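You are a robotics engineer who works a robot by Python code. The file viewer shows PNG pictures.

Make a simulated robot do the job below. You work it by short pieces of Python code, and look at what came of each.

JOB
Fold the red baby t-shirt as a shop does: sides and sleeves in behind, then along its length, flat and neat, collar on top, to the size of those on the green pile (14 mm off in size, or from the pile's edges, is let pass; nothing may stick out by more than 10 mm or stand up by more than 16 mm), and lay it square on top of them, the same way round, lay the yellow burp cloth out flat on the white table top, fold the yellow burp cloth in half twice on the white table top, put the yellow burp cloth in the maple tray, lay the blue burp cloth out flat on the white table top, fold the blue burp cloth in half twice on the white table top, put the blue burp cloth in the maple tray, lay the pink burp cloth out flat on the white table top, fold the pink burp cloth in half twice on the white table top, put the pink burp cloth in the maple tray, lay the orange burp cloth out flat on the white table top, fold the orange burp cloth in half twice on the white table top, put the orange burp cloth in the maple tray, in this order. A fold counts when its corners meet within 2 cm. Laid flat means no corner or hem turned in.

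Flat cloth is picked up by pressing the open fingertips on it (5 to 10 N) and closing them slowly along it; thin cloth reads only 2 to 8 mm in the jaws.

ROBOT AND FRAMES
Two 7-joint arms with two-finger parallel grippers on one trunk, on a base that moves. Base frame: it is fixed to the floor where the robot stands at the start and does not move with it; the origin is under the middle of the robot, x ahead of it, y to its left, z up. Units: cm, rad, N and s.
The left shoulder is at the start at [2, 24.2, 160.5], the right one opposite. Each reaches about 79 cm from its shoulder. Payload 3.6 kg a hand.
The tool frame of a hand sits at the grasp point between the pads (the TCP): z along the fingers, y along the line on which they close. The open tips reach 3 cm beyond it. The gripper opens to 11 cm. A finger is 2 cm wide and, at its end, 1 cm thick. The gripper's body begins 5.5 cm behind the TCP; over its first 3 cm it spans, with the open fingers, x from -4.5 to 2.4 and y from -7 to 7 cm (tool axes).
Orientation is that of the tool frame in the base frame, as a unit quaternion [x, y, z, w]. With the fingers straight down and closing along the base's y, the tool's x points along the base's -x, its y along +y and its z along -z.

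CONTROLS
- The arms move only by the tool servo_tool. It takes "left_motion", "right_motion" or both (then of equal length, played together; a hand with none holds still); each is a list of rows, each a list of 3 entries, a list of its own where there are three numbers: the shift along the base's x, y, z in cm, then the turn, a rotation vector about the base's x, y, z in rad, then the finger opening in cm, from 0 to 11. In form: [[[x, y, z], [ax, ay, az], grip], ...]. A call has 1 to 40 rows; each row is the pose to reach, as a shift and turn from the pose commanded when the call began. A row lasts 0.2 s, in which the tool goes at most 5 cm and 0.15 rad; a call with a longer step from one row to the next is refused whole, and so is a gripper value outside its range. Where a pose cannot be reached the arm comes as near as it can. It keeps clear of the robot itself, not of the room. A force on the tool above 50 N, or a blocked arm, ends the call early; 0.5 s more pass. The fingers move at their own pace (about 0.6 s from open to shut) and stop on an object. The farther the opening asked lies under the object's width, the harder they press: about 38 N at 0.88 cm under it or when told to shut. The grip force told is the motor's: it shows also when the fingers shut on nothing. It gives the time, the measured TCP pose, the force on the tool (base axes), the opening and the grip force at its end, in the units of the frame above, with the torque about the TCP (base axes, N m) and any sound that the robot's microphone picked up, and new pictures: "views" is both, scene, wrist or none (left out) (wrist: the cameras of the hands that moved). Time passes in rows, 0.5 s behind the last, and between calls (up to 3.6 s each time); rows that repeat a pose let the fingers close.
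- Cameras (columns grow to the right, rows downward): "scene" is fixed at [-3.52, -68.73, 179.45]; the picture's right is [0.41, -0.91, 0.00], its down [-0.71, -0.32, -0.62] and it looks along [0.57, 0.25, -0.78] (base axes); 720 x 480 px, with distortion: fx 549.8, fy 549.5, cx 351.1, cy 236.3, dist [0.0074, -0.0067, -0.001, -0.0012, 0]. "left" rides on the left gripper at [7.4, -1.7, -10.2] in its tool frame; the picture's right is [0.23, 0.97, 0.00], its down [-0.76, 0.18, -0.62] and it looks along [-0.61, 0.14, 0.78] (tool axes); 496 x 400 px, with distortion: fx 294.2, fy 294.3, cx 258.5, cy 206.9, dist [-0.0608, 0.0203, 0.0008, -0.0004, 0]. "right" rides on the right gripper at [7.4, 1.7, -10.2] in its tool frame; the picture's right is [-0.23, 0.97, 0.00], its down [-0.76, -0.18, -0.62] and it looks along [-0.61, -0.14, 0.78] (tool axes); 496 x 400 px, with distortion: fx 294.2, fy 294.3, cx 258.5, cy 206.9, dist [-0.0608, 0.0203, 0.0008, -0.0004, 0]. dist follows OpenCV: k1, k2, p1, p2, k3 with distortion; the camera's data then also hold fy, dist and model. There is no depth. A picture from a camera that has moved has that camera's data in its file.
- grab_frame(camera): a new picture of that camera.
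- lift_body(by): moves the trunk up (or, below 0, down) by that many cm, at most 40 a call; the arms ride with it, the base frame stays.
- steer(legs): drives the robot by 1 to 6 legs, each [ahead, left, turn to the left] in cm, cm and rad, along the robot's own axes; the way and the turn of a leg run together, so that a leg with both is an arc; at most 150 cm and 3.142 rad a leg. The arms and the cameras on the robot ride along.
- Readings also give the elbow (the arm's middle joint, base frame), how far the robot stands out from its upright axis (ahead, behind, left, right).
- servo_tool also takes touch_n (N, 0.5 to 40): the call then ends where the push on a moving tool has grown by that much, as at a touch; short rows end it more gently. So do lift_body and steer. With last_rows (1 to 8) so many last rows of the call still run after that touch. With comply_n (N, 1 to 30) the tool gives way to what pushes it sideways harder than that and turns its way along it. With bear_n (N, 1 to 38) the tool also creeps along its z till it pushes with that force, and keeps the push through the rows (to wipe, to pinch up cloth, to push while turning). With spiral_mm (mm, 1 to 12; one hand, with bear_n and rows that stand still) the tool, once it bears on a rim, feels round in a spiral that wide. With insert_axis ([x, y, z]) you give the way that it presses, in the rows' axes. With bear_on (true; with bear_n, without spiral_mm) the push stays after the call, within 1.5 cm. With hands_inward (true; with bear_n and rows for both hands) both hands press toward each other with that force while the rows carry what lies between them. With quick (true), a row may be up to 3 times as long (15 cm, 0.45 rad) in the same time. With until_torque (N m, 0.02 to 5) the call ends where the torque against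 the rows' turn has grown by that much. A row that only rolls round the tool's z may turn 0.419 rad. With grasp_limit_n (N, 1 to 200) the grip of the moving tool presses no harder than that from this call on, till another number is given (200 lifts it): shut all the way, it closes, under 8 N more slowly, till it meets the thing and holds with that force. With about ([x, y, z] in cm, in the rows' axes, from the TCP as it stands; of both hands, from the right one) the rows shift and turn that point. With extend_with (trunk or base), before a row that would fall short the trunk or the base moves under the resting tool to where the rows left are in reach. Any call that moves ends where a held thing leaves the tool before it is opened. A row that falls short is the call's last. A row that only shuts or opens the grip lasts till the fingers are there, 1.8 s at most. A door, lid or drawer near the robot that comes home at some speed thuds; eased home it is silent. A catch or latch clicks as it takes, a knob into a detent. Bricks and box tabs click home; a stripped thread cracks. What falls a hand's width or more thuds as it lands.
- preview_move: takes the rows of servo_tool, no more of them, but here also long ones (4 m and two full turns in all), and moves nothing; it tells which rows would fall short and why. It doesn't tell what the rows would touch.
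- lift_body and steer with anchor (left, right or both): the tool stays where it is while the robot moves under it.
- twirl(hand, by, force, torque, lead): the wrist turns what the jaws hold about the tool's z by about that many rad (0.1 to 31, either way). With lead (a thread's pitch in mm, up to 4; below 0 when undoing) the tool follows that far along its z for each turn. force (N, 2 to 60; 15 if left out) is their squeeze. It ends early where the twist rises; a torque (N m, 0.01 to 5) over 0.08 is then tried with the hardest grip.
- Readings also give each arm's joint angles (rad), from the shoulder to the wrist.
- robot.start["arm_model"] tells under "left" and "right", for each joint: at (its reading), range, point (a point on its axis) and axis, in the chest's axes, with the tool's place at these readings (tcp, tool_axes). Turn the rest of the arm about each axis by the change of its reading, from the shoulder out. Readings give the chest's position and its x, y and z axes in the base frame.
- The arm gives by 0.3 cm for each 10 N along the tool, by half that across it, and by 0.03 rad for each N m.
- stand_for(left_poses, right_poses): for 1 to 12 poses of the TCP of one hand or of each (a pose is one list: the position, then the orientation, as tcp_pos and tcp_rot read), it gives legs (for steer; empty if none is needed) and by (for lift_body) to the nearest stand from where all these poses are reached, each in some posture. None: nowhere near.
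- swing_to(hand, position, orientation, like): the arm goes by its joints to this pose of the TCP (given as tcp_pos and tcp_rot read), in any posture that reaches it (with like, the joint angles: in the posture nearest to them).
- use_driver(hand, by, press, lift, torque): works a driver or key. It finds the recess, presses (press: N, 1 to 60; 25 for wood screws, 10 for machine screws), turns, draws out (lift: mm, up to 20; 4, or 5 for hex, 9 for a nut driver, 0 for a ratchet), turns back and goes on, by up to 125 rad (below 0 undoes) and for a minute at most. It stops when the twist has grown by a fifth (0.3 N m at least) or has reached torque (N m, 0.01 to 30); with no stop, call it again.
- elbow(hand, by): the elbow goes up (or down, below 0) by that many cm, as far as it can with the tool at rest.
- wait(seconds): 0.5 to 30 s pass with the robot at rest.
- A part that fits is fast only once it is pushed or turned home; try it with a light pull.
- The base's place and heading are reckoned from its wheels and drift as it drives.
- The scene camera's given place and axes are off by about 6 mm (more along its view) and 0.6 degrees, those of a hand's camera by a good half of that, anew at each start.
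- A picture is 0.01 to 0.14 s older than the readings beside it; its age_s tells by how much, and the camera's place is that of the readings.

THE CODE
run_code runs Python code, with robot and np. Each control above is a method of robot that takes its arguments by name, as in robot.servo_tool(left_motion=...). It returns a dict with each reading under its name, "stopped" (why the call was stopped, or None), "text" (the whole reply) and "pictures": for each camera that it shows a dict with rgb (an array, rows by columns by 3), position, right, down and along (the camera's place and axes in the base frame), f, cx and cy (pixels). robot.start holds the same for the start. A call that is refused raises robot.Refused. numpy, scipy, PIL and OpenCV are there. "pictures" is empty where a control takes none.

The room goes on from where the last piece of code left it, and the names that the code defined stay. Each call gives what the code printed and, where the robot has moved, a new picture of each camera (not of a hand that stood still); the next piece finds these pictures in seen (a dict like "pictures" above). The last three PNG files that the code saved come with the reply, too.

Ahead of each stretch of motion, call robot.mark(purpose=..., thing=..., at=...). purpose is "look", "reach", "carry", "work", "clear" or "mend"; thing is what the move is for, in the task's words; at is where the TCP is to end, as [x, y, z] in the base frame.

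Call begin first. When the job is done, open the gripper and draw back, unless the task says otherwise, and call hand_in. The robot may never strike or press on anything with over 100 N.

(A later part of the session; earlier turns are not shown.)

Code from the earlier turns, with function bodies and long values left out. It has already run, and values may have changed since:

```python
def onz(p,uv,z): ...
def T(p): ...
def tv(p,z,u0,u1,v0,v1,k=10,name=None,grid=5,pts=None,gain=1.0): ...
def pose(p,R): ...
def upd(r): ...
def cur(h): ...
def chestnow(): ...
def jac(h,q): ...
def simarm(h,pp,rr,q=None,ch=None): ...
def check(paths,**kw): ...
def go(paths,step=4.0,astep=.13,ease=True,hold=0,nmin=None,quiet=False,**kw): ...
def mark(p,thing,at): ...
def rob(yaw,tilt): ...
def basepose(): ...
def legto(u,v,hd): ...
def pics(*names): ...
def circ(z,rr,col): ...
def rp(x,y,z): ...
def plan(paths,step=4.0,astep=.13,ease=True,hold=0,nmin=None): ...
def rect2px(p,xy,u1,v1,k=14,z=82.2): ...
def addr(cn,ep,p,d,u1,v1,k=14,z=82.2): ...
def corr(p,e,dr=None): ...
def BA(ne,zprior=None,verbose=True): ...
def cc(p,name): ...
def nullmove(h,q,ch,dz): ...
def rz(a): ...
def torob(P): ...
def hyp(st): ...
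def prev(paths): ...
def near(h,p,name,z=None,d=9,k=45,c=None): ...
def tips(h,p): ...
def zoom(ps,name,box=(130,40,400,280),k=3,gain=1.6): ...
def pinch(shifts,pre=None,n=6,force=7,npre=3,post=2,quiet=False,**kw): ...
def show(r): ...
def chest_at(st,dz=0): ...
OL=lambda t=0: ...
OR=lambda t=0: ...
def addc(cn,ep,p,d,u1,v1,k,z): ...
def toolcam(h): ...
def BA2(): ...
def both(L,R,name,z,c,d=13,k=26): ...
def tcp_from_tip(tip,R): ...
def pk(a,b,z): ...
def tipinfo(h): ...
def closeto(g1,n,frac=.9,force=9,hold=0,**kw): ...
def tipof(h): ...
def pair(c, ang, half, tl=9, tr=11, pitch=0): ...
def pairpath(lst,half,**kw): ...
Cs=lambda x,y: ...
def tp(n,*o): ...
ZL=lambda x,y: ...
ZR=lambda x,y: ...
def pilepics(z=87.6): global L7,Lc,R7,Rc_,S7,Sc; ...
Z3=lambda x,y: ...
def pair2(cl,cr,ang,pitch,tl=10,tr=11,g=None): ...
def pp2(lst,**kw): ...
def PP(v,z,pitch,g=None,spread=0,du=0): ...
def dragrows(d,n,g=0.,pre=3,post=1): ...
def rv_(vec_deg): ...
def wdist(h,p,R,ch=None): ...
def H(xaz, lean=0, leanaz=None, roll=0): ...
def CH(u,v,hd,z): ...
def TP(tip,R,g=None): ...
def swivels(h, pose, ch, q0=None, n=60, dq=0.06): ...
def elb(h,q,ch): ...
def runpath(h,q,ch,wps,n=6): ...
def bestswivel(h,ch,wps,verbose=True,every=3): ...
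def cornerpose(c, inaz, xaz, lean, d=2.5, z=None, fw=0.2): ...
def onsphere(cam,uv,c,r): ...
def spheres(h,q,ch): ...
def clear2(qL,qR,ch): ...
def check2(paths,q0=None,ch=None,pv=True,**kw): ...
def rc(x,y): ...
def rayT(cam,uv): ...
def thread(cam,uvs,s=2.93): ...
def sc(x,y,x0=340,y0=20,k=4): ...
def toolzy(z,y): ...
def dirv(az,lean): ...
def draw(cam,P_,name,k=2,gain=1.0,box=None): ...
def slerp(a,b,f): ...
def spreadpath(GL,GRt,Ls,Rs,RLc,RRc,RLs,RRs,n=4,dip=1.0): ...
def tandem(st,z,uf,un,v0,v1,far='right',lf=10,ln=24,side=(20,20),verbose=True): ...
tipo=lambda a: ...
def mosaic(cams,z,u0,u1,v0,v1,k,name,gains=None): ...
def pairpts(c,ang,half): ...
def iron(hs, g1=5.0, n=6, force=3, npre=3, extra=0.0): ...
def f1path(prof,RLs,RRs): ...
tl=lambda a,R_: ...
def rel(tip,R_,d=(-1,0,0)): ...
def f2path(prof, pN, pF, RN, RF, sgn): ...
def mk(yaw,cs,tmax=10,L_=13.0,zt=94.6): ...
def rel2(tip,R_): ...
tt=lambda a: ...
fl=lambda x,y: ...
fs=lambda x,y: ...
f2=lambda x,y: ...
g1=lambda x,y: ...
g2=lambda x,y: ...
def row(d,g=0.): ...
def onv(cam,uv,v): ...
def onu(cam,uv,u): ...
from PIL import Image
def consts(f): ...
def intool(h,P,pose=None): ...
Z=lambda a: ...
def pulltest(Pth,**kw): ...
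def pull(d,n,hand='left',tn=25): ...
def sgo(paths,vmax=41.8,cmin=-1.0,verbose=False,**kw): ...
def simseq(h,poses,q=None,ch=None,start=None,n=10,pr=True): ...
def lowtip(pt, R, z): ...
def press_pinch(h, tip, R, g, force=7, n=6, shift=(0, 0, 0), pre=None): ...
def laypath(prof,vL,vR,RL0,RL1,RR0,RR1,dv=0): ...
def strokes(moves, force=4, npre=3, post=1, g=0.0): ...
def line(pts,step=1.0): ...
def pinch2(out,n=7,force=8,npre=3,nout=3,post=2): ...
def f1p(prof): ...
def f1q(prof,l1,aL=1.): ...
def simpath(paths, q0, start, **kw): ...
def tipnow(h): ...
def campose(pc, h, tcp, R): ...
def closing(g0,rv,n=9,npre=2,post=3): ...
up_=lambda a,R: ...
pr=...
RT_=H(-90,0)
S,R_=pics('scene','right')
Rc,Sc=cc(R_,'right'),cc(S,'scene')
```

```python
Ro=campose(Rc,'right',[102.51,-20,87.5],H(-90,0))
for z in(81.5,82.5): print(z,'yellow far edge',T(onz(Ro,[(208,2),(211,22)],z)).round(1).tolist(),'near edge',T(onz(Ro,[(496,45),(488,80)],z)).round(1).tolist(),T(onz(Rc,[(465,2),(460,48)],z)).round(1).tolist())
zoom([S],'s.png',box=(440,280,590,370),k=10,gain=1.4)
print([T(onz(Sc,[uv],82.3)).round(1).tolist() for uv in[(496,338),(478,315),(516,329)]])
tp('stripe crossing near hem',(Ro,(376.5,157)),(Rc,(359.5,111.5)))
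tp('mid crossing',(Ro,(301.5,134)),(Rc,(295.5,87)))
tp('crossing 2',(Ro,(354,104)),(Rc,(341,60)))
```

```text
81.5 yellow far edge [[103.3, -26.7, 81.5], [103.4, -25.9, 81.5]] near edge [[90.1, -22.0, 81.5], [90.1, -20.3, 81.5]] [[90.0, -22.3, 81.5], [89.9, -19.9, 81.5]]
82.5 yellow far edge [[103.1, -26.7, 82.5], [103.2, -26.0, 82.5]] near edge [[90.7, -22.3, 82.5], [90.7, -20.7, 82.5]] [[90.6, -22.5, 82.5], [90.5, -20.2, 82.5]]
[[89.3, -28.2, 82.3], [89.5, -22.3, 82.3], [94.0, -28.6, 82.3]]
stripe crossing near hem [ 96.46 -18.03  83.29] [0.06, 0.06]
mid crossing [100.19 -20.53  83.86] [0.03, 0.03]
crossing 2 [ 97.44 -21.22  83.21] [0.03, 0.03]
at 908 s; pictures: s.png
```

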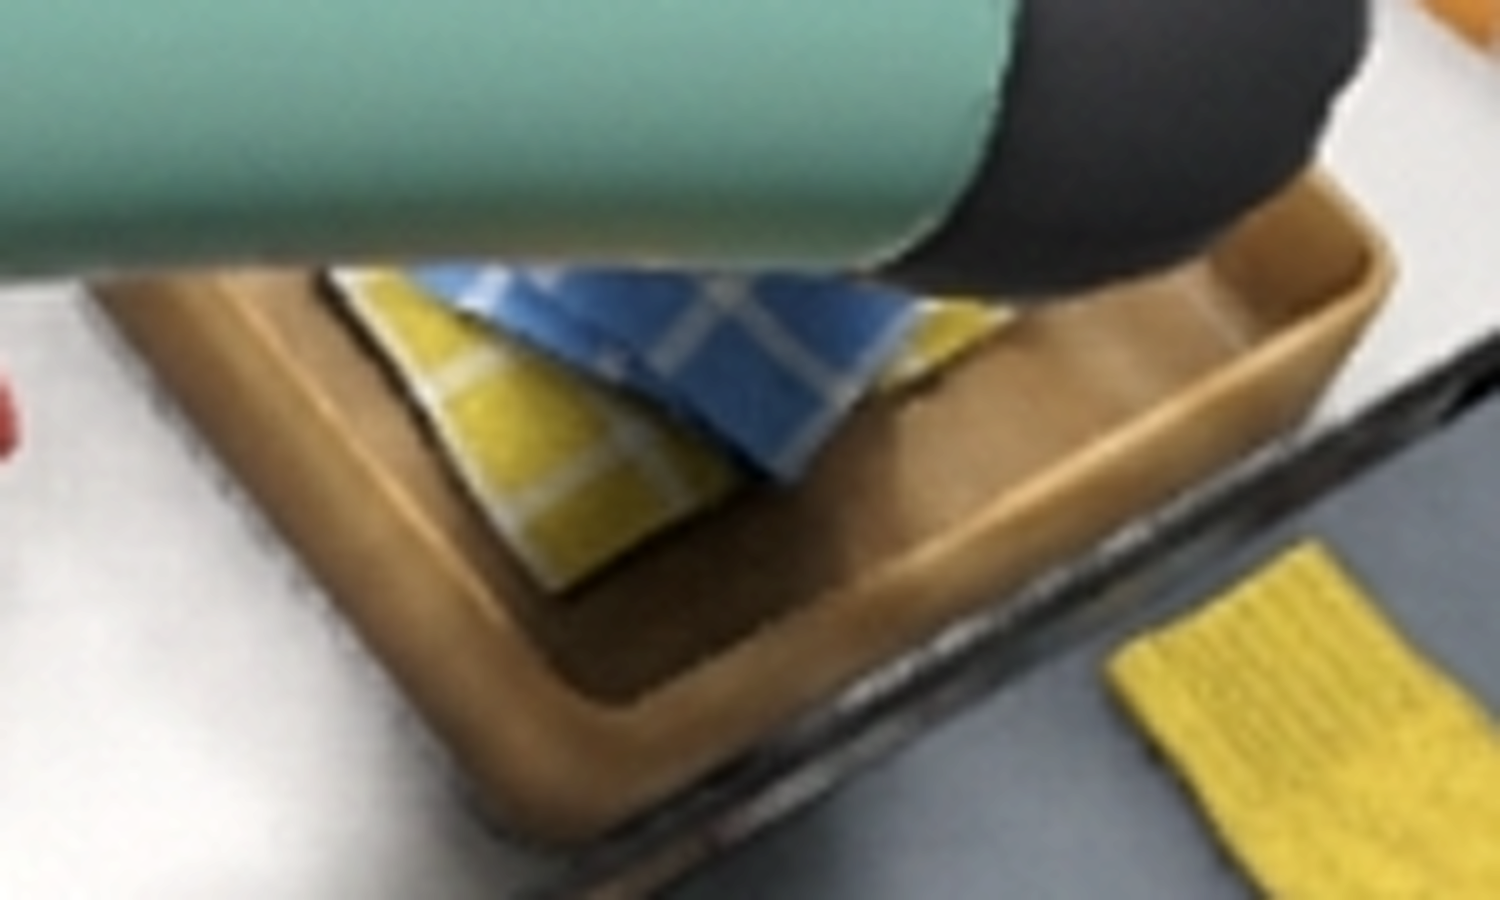

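```python
RT2=rv_([0,1.5,0])*H(-82,0);g=np.array([103.25,-17.9]);G3=2.9
mark('reach','blue burp cloth',[*g,85])
sgo({'right':[TP([*g,85.3],RT2,G3),TP([*g,82.6],RT2,G3)]},step=1.2,touch_n=4)
tipinfo('right')
R_,=pics('right');Rc=cc(R_,'right');zoom([R_],'w.png',box=(130,20,430,230),k=5.5,gain=2.2)
```

```text
t=910.6 stopped: None
  > stops so far: 3, the hardest at 51 N
  left [84.16 32.79 97.36] z [ 0.56  0.1  -0.82] F [ 0.2 -0.6  0.2] op 3.22 0.0 elb [52.14 22.46 95.37] q [ 0.24 -0.11  0.12  2.21  0.7  -2.15  0.23]
  right [103.45 -17.8   85.44] z [-0.03 -0.   -1.  ] F [-1.3  -0.59  1.8 ] op 2.89 0.0 elb [ 80.96 -31.33 115.62] q [ 1.33  0.5  -1.68  0.94  1.91 -1.42 -0.67]
right pad low edges [[102.08, -19.0, 82.48], [101.8, -17.02, 82.48], [104.94, -18.6, 82.4], [104.66, -16.62, 82.4]]
at 911 s; pictures: scene, right, w.png
```

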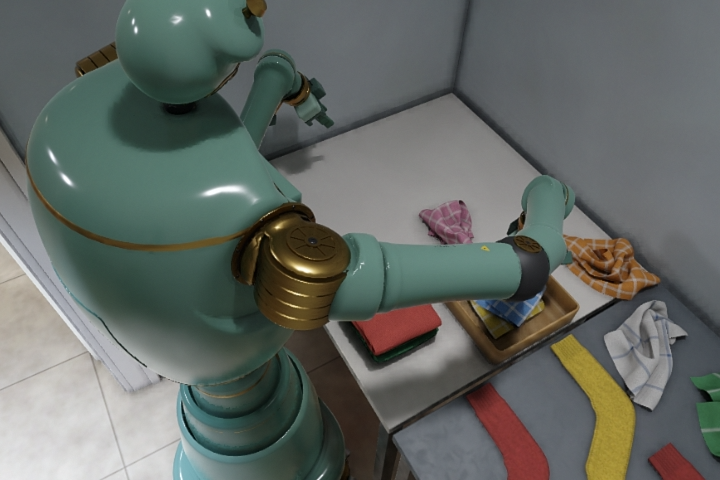

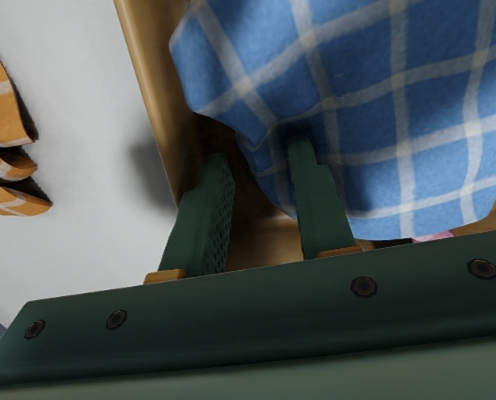

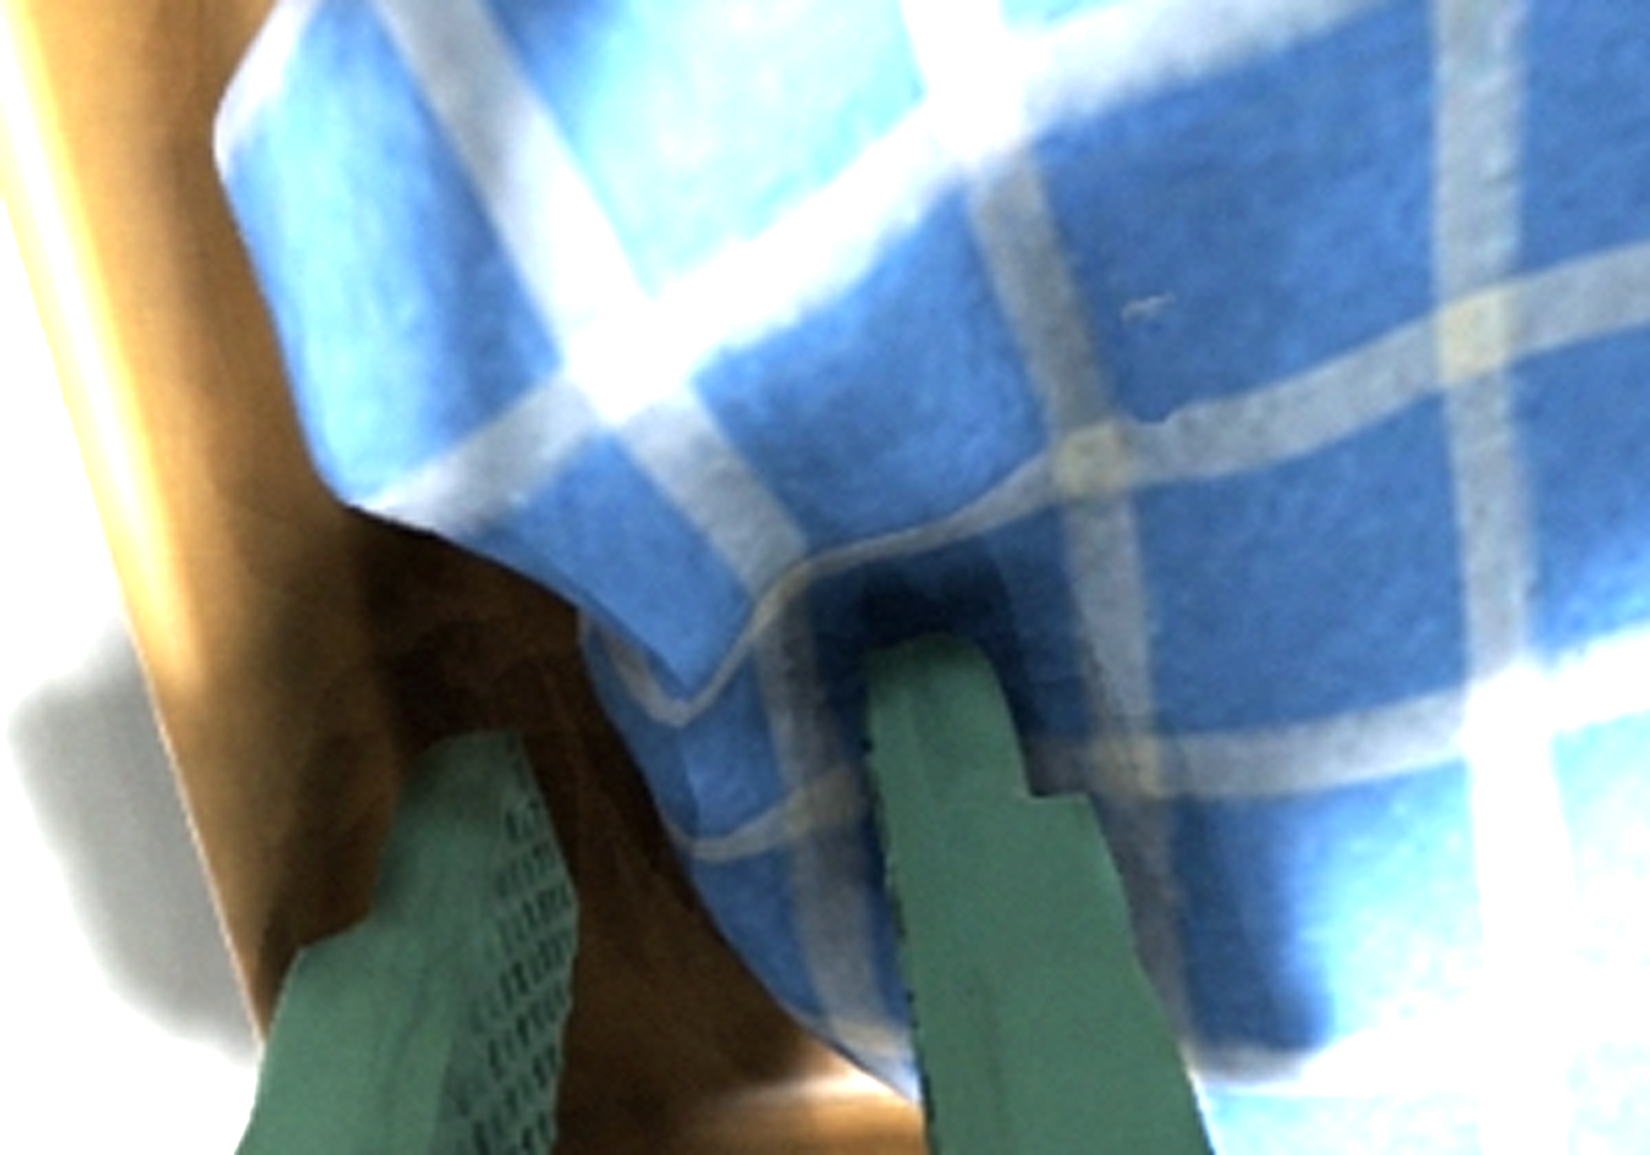

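```python
RT3=rv_([0,0,8])*rv_([0,5,0])*H(-90,0);G3=2.3;g=np.array([102.95,-17.9])
sgo({'right':[TP([*g,82.35],slerp(RT2,RT3,.4),G3),TP([*g,81.8],RT3,G3)]},step=.4,quiet=True)
r=strokes({'right':[[0,0,0]]},force=5,npre=3,post=1);tipinfo('right')
R_,=pics('right');zoom([R_],'w.png',box=(170,60,370,220),k=8,gain=2.4)
```

```text
t=913.2 stopped: None
  > stops so far: 3, the hardest at 51 N
  left [84.16 32.79 97.35] z [ 0.56  0.1  -0.82] F [ 0.69 -1.11 -0.1 ] op 3.22 0.1 elb [52.14 22.46 95.37] q [ 0.24 -0.11  0.12  2.21  0.7  -2.15  0.23]
  right [103.07 -18.08  84.54] z [-0.08 -0.01 -1.  ] F [-0.94 -0.57  1.8 ] op 2.3 0.1 elb [ 80.83 -29.76 114.9 ] q [ 1.3   0.46 -1.67  0.85  1.96 -1.47 -0.72]
right pad low edges [[101.83, -19.24, 81.64], [101.55, -17.26, 81.65], [104.1, -18.93, 81.45], [103.82, -16.95, 81.46]]
at 913 s; pictures: scene, right, w.png
```

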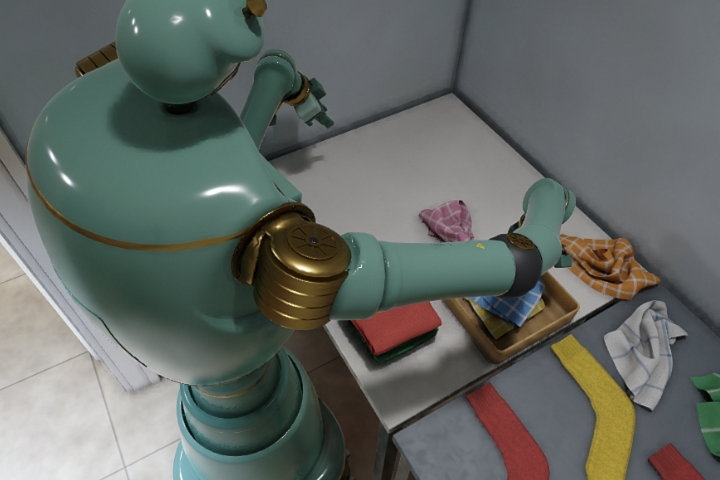

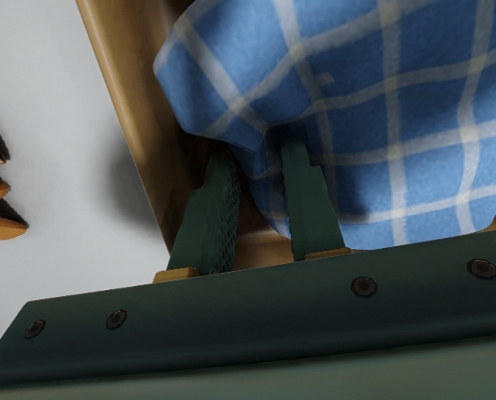

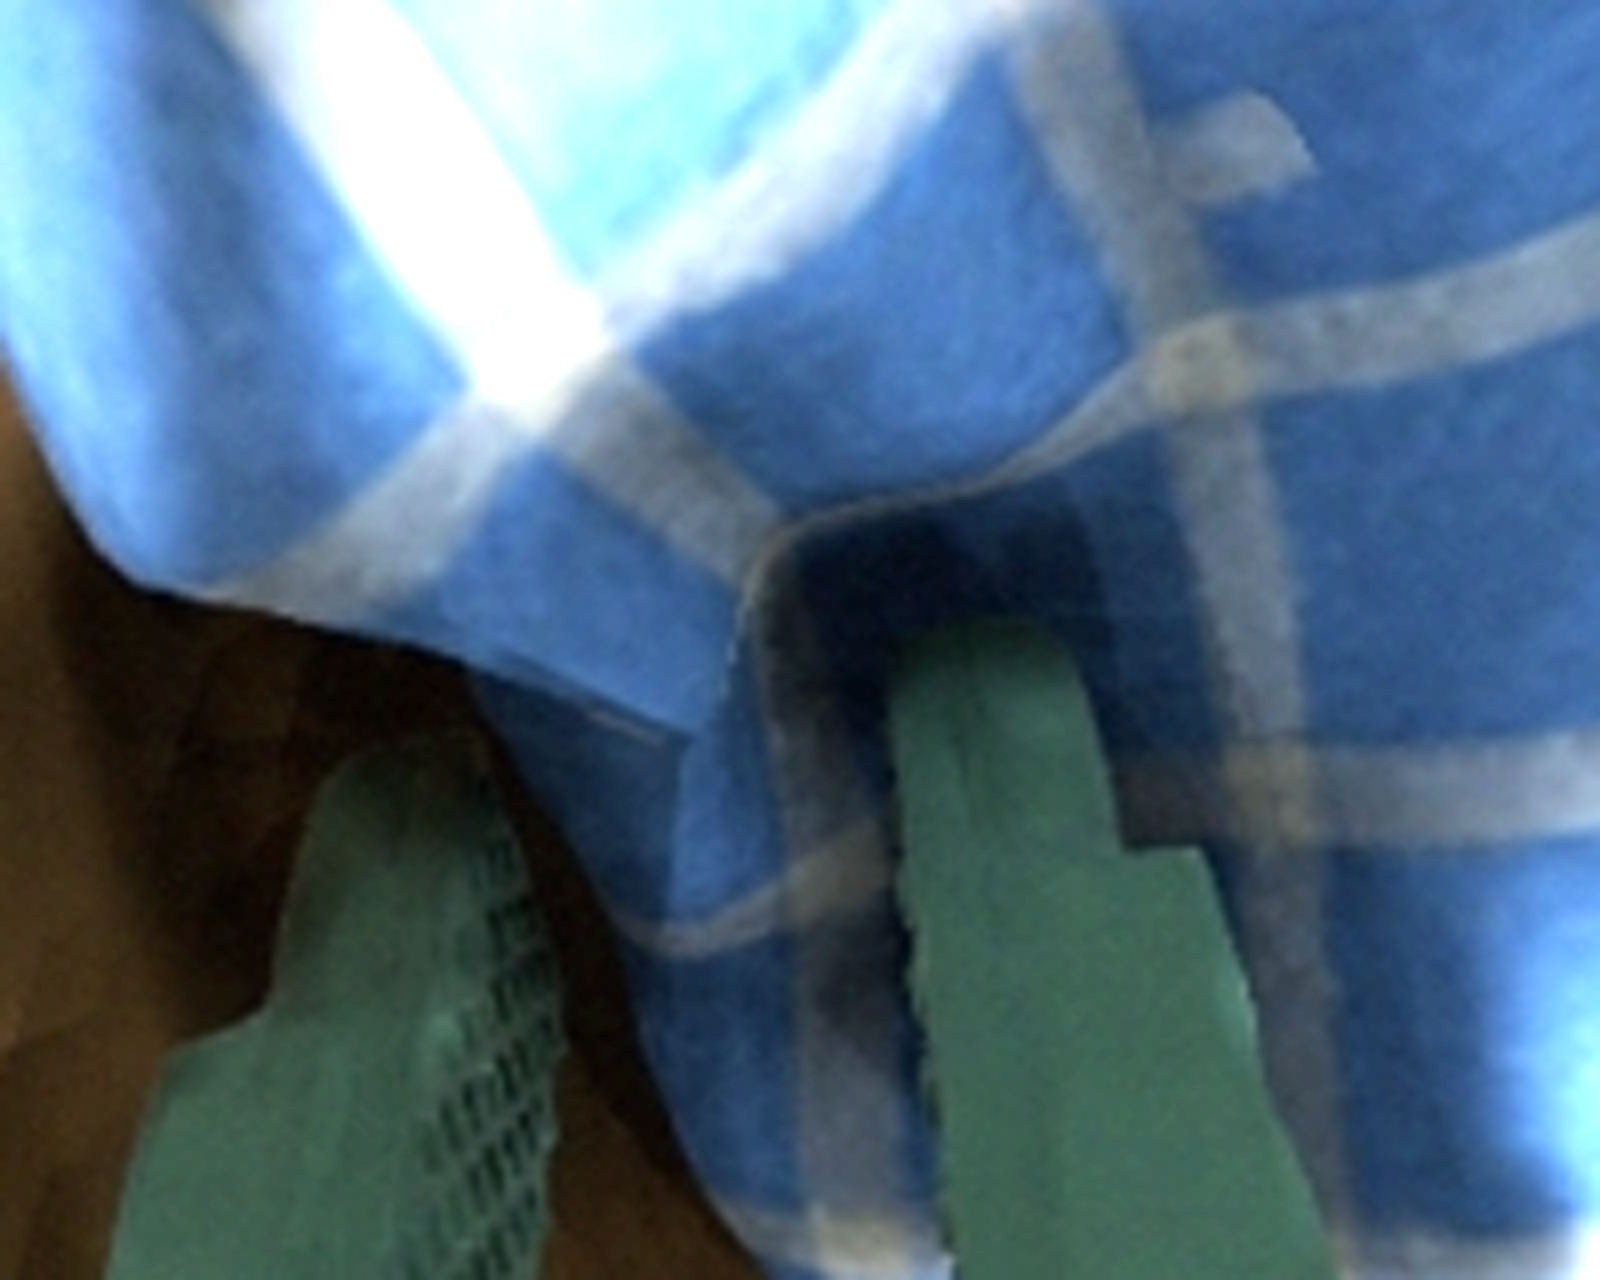

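```python
import time, inspect
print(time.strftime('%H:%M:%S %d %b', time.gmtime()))
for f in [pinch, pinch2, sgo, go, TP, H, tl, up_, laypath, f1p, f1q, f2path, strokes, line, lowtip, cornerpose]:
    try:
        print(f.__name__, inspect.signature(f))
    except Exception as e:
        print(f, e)
P=pics('scene','right')
cc(P[0],'a_scene'); cc(P[1],'a_right')
tipinfo('right') if 'tipinfo' in globals() else None
```

```text
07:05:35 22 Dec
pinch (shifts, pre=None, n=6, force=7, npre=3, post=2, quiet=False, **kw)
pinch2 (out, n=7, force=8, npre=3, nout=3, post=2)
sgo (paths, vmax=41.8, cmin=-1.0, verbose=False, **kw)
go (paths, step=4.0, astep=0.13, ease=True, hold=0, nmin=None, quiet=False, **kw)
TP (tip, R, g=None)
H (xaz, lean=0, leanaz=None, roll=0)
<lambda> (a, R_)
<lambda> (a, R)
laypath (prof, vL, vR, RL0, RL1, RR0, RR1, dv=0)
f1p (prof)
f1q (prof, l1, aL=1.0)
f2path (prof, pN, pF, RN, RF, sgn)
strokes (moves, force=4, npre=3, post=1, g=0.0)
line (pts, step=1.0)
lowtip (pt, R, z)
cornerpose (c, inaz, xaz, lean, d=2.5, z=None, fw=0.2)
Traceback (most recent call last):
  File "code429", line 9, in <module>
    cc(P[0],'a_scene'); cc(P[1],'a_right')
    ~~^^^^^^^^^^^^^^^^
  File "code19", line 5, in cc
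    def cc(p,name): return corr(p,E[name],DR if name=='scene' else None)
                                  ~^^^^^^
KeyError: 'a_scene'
at 913 s; pictures: none, as the robot has not moved
```

```python
import linecache
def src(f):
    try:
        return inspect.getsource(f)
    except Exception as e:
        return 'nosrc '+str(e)
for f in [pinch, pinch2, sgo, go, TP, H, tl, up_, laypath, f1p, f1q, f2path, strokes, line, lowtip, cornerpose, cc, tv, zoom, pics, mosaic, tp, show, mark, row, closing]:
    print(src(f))
```

```text
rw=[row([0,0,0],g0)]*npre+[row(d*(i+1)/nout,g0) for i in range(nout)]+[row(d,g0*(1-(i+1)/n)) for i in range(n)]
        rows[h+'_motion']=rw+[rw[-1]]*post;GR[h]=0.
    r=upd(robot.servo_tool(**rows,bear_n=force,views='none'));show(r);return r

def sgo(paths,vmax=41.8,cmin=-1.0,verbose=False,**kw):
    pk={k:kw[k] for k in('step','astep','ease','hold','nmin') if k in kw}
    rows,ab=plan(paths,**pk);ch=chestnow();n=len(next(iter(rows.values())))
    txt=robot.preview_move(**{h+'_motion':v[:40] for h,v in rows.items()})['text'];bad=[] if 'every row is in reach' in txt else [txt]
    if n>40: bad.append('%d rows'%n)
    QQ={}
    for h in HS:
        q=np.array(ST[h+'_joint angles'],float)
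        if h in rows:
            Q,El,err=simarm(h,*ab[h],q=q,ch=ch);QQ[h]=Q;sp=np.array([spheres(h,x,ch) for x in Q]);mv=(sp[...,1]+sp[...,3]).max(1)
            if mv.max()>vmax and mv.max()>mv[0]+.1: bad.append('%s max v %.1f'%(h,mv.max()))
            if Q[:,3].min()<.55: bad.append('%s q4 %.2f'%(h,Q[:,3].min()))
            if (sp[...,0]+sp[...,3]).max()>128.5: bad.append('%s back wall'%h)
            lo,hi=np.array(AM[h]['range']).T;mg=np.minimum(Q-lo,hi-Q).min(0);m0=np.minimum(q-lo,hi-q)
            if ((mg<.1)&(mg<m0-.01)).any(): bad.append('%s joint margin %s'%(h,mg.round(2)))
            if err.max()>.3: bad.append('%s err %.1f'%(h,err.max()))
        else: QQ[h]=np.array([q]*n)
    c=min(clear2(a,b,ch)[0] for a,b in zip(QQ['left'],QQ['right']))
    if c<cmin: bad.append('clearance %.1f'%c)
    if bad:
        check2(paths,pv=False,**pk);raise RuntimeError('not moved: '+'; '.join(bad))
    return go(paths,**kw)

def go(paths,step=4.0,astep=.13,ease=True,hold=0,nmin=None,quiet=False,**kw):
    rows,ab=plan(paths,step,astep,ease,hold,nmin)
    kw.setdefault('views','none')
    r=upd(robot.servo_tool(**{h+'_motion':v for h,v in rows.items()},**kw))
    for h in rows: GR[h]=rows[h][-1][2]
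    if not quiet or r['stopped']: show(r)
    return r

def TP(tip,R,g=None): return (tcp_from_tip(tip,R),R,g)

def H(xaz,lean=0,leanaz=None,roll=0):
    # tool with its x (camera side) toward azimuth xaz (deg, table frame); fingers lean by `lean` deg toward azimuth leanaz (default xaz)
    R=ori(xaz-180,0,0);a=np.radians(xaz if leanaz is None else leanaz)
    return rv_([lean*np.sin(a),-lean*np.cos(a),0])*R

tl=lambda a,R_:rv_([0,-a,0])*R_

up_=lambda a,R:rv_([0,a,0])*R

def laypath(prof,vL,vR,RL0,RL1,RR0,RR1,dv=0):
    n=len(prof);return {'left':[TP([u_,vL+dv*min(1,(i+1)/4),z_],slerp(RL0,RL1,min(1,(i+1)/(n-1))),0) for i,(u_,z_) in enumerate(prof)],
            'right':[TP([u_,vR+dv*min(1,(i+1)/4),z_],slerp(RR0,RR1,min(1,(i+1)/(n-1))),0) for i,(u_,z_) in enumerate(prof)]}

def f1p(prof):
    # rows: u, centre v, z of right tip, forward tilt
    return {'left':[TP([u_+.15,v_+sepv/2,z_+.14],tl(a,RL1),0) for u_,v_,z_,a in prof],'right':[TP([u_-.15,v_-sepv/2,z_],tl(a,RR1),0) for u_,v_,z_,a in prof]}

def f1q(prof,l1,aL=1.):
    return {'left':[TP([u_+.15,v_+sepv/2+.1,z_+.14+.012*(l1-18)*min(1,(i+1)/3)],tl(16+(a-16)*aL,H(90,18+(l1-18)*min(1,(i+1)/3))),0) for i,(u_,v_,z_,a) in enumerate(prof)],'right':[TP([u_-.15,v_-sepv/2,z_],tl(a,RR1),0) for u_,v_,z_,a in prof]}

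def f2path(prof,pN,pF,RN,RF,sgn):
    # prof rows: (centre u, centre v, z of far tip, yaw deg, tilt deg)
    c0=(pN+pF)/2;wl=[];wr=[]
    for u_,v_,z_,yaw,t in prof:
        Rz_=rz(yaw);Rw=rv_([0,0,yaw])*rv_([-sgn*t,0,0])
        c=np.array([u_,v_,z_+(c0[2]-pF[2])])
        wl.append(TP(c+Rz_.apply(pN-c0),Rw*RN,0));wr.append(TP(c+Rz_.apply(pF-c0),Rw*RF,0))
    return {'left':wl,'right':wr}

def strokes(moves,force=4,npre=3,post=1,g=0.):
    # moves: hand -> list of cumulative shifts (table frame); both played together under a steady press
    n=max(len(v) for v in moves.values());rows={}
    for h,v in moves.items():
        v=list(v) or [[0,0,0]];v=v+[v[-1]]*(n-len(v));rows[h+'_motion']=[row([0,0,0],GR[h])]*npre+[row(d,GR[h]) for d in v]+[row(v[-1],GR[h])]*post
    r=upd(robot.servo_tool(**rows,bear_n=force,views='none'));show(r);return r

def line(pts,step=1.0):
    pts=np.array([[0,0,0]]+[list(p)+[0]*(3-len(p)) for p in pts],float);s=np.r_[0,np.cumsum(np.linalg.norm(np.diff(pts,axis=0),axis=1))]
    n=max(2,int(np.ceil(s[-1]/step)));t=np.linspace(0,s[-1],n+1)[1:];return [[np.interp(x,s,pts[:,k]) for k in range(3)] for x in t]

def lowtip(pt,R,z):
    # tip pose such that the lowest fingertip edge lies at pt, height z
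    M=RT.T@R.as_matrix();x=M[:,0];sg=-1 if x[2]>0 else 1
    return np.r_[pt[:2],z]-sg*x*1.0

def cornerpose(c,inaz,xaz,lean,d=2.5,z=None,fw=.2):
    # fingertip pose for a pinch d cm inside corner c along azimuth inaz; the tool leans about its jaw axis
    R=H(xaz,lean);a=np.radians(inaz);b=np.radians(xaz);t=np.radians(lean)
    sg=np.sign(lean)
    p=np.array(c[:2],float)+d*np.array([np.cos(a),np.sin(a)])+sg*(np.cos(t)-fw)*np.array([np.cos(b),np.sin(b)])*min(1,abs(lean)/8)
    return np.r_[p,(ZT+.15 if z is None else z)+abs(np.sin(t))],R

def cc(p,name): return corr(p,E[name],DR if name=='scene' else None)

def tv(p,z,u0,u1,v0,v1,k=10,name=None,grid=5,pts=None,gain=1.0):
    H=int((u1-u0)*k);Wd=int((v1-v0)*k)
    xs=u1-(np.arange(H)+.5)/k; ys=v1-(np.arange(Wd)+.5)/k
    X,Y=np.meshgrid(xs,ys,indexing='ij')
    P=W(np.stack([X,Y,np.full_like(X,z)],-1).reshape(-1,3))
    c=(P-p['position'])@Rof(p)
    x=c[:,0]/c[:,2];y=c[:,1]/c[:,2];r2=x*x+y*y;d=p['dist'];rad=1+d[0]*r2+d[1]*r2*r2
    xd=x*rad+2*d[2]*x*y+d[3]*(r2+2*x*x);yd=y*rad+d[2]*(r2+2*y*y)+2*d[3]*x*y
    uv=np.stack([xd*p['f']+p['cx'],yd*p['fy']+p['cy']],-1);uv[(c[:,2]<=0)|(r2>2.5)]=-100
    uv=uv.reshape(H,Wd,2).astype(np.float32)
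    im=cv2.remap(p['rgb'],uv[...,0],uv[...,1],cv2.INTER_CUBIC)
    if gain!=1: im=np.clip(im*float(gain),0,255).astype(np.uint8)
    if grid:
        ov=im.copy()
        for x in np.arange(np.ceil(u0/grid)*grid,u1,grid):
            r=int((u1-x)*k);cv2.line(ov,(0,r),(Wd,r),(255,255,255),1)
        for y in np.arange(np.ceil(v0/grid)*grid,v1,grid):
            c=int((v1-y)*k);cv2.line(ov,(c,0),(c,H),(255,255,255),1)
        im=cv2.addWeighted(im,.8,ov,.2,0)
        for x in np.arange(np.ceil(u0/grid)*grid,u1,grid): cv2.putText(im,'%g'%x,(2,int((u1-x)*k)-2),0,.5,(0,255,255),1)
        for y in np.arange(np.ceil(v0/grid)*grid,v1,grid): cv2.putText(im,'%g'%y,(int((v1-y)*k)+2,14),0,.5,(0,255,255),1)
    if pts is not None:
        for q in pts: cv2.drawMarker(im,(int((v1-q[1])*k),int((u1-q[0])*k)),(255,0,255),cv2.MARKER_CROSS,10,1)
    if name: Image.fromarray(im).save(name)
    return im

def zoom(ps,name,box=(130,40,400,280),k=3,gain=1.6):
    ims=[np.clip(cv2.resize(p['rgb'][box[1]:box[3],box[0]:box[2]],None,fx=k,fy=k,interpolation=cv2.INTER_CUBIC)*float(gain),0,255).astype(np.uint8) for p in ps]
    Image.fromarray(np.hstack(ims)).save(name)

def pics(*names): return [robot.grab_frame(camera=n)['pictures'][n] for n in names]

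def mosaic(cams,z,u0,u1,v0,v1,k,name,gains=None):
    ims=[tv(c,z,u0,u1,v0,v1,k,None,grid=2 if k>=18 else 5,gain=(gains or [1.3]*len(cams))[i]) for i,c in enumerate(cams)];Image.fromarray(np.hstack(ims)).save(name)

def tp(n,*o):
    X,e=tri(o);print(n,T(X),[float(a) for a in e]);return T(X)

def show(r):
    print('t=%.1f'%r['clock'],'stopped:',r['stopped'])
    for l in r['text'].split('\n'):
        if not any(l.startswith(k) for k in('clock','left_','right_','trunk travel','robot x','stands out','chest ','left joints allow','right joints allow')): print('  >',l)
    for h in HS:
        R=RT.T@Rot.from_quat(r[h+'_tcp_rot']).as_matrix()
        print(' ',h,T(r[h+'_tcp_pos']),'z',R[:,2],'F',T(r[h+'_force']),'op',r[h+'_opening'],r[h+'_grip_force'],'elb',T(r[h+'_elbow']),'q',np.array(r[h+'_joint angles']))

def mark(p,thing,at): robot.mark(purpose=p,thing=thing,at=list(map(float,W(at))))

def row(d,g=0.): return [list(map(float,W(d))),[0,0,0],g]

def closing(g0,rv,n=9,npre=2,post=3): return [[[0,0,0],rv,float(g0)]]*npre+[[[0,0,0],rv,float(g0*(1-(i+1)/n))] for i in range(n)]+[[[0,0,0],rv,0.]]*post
at 913 s; pictures: none, as the robot has not moved
```

```python
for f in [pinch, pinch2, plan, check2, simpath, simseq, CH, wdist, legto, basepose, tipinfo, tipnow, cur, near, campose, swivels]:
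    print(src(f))
P=pics('scene','right','left')
Image.fromarray(P[0]['rgb']).resize((1440,960),Image.BICUBIC).save('a_scene.png')
Image.fromarray(P[1]['rgb']).resize((992,800),Image.BICUBIC).save('a_right.png')
```

```text
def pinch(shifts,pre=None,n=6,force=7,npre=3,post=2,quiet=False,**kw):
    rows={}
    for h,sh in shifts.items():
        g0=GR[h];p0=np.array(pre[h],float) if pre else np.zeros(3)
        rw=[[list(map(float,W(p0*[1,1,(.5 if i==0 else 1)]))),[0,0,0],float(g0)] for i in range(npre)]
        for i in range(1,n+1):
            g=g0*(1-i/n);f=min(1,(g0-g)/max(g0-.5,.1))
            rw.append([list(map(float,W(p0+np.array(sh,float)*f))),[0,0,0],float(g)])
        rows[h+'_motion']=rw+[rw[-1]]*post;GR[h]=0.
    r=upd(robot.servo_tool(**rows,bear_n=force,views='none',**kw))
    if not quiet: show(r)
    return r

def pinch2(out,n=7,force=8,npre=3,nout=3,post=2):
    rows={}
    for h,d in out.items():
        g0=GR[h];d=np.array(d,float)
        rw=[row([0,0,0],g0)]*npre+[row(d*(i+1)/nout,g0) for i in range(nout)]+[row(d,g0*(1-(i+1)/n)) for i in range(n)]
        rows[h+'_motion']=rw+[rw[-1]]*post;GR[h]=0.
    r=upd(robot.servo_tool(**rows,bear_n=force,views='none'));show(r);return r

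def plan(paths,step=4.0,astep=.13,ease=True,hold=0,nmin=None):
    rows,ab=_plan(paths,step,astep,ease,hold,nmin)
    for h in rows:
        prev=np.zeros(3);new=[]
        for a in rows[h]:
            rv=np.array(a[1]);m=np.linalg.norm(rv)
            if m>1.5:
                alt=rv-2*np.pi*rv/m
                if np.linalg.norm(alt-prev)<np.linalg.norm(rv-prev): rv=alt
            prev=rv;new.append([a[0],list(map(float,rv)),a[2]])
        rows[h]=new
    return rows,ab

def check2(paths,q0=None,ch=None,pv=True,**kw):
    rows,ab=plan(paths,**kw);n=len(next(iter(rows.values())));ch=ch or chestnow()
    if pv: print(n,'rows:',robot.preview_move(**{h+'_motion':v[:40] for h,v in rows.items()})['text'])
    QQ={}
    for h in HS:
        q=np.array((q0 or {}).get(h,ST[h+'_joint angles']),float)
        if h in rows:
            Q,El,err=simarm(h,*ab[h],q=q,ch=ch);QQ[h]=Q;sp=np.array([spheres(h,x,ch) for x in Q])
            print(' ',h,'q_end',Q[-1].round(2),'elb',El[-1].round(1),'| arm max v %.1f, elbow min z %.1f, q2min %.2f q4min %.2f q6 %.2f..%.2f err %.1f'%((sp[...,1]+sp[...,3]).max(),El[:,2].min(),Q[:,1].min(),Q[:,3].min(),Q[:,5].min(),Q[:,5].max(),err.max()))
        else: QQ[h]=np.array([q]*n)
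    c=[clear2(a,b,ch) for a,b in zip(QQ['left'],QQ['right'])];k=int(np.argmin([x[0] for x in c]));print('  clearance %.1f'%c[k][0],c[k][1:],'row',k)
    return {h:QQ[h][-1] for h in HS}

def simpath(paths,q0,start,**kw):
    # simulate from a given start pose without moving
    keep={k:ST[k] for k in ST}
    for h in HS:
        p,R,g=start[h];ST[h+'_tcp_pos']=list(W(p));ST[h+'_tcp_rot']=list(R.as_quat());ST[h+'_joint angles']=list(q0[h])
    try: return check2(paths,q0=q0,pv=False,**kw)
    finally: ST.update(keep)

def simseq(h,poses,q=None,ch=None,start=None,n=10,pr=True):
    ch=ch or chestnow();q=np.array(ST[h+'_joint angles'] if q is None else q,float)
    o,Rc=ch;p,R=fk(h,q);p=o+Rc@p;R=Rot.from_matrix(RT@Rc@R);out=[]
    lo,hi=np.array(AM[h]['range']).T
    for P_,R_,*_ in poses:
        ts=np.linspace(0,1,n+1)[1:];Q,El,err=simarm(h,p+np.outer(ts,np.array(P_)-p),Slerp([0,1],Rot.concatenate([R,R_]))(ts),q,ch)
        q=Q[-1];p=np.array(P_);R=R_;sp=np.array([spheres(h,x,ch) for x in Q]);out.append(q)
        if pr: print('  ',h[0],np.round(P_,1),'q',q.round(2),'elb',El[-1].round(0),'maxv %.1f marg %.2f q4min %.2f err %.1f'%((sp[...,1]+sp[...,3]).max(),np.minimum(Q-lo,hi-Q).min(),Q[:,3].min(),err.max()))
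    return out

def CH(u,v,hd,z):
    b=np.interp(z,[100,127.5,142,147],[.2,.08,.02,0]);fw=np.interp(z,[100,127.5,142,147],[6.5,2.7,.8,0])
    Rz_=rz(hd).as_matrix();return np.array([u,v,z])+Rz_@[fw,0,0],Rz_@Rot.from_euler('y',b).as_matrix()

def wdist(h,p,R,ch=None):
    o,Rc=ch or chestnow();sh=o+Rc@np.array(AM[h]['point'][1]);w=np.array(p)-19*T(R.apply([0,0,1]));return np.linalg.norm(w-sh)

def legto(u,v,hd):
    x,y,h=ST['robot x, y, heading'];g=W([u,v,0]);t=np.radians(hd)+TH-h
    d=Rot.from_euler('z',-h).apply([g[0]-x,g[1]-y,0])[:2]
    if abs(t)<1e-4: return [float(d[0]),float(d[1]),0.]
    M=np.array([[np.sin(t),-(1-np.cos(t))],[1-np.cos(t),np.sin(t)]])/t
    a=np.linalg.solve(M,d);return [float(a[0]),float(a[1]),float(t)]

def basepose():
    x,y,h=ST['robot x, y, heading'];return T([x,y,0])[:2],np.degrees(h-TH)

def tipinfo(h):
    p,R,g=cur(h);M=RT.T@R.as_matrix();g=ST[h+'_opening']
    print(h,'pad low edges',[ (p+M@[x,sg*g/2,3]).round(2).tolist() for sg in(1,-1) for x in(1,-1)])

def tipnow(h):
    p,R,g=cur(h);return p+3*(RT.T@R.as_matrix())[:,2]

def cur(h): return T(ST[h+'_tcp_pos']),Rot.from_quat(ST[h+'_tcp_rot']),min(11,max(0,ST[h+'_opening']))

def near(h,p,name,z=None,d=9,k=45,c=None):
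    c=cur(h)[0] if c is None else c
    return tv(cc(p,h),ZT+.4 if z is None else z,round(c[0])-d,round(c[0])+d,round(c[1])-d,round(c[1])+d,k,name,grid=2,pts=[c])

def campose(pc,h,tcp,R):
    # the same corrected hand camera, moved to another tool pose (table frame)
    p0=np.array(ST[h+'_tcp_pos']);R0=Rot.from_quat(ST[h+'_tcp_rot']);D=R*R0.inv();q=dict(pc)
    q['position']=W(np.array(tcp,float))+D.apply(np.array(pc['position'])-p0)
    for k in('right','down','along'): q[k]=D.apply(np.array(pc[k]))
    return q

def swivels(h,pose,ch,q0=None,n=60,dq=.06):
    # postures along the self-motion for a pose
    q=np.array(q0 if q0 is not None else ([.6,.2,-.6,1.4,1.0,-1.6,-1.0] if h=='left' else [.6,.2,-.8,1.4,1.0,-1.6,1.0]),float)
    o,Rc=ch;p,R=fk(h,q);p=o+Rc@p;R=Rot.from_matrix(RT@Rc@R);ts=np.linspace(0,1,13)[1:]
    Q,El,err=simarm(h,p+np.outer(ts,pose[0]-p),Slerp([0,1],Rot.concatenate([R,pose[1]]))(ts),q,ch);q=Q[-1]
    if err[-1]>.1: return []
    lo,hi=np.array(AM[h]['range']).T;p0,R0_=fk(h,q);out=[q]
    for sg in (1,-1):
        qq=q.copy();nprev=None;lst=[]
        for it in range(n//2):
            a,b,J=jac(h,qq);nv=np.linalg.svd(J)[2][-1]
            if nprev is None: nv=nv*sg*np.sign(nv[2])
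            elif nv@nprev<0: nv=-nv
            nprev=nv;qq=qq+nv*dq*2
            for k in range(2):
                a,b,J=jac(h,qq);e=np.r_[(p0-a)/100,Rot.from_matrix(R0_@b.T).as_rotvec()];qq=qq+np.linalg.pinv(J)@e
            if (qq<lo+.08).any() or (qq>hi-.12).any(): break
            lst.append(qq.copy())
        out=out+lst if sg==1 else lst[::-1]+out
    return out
at 913 s; pictures: a_scene.png, a_right.png
```

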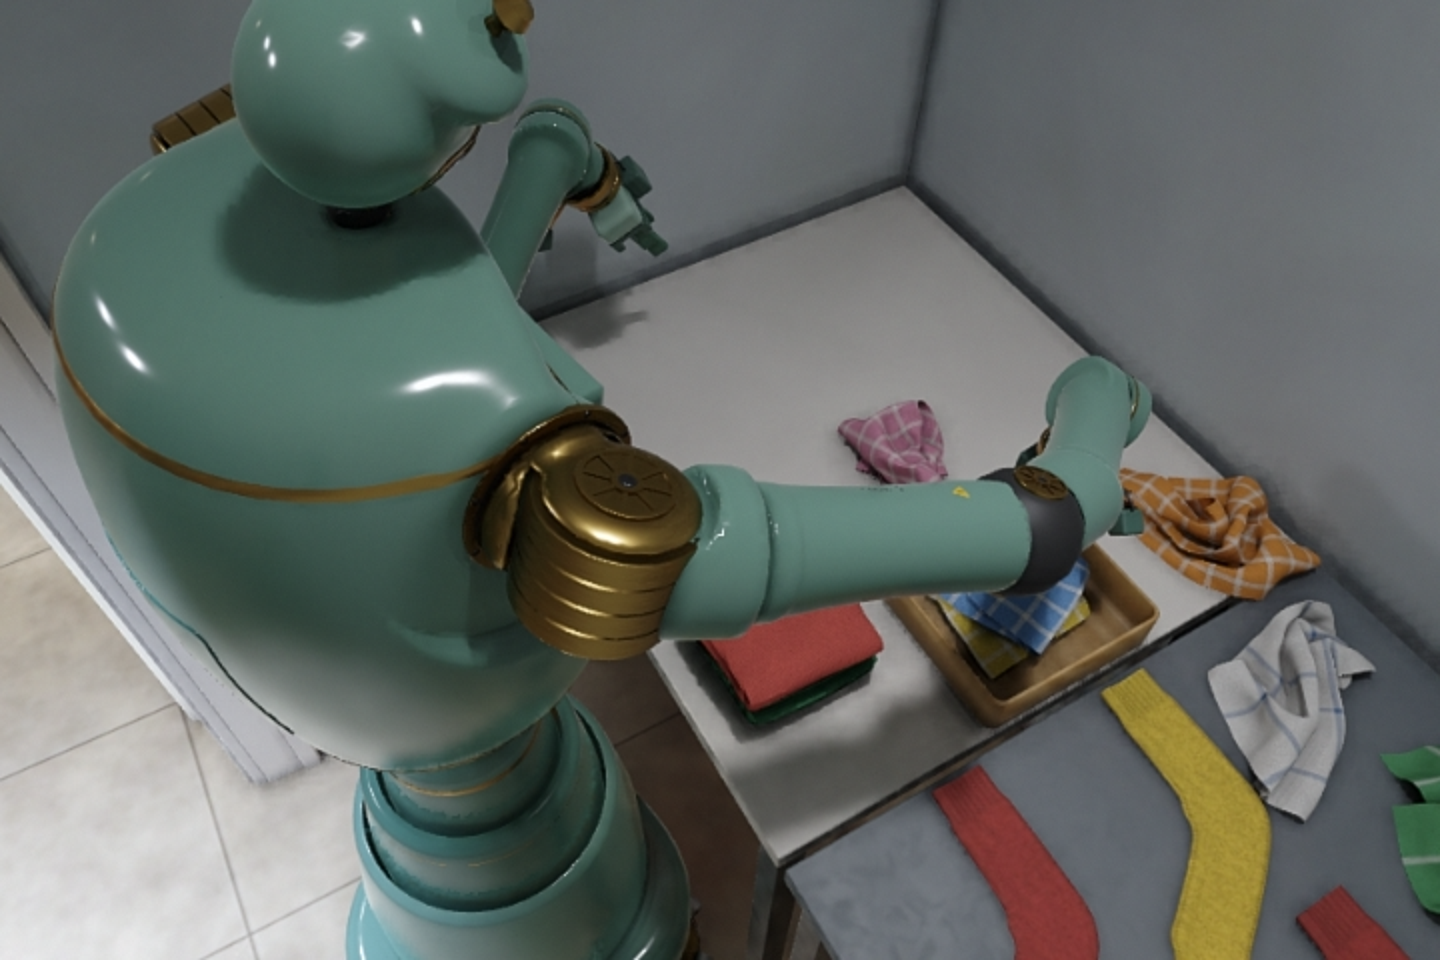

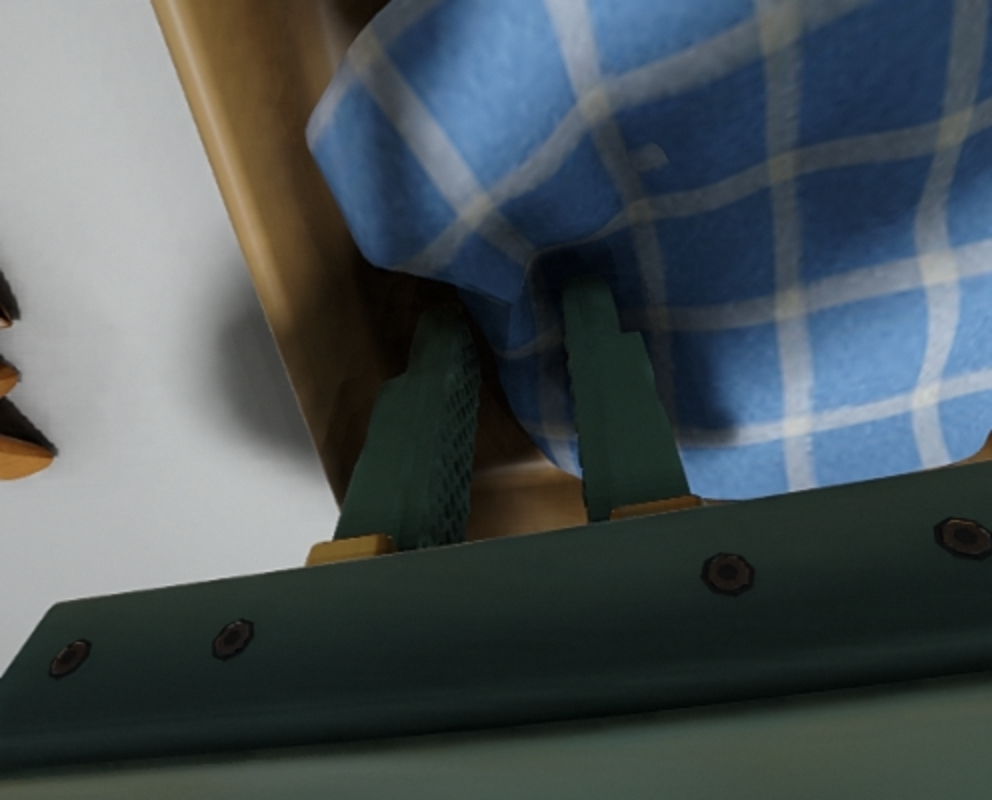

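```python
mark('mend','blue burp cloth',cur('right')[0]+[-1,-.15,0])
r=pinch({'right':[-1.0,-0.15,0]},n=6,force=5.5,npre=2,post=2)
tipinfo('right')
print(r['right_torque'] if 'right_torque' in r else [k for k in r])
P=pics('right');Image.fromarray(P[0]['rgb']).resize((992,800),Image.BICUBIC).save('a_right.png')
```

```text
t=920.3 stopped: None
  > stops so far: 3, the hardest at 51 N
  left [84.17 32.81 97.35] z [ 0.56  0.1  -0.82] F [-0.  -0.5 -0.1] op 3.22 0.1 elb [52.14 22.46 95.37] q [ 0.24 -0.11  0.12  2.21  0.7  -2.15  0.23]
  right [102.18 -18.14  84.37] z [-0.08 -0.   -1.  ] F [3.59 1.53 4.8 ] op 0.3 14.0 elb [ 80.49 -31.21 115.37] q [ 1.3   0.51 -1.68  0.94  1.93 -1.45 -0.68]
right pad low edges [[101.95, -19.16, 81.38], [101.66, -17.18, 81.4], [102.24, -19.12, 81.36], [101.96, -17.14, 81.37]]
[0.01, -0.07, -0.01]
at 920 s; pictures: scene, right, a_right.png
```

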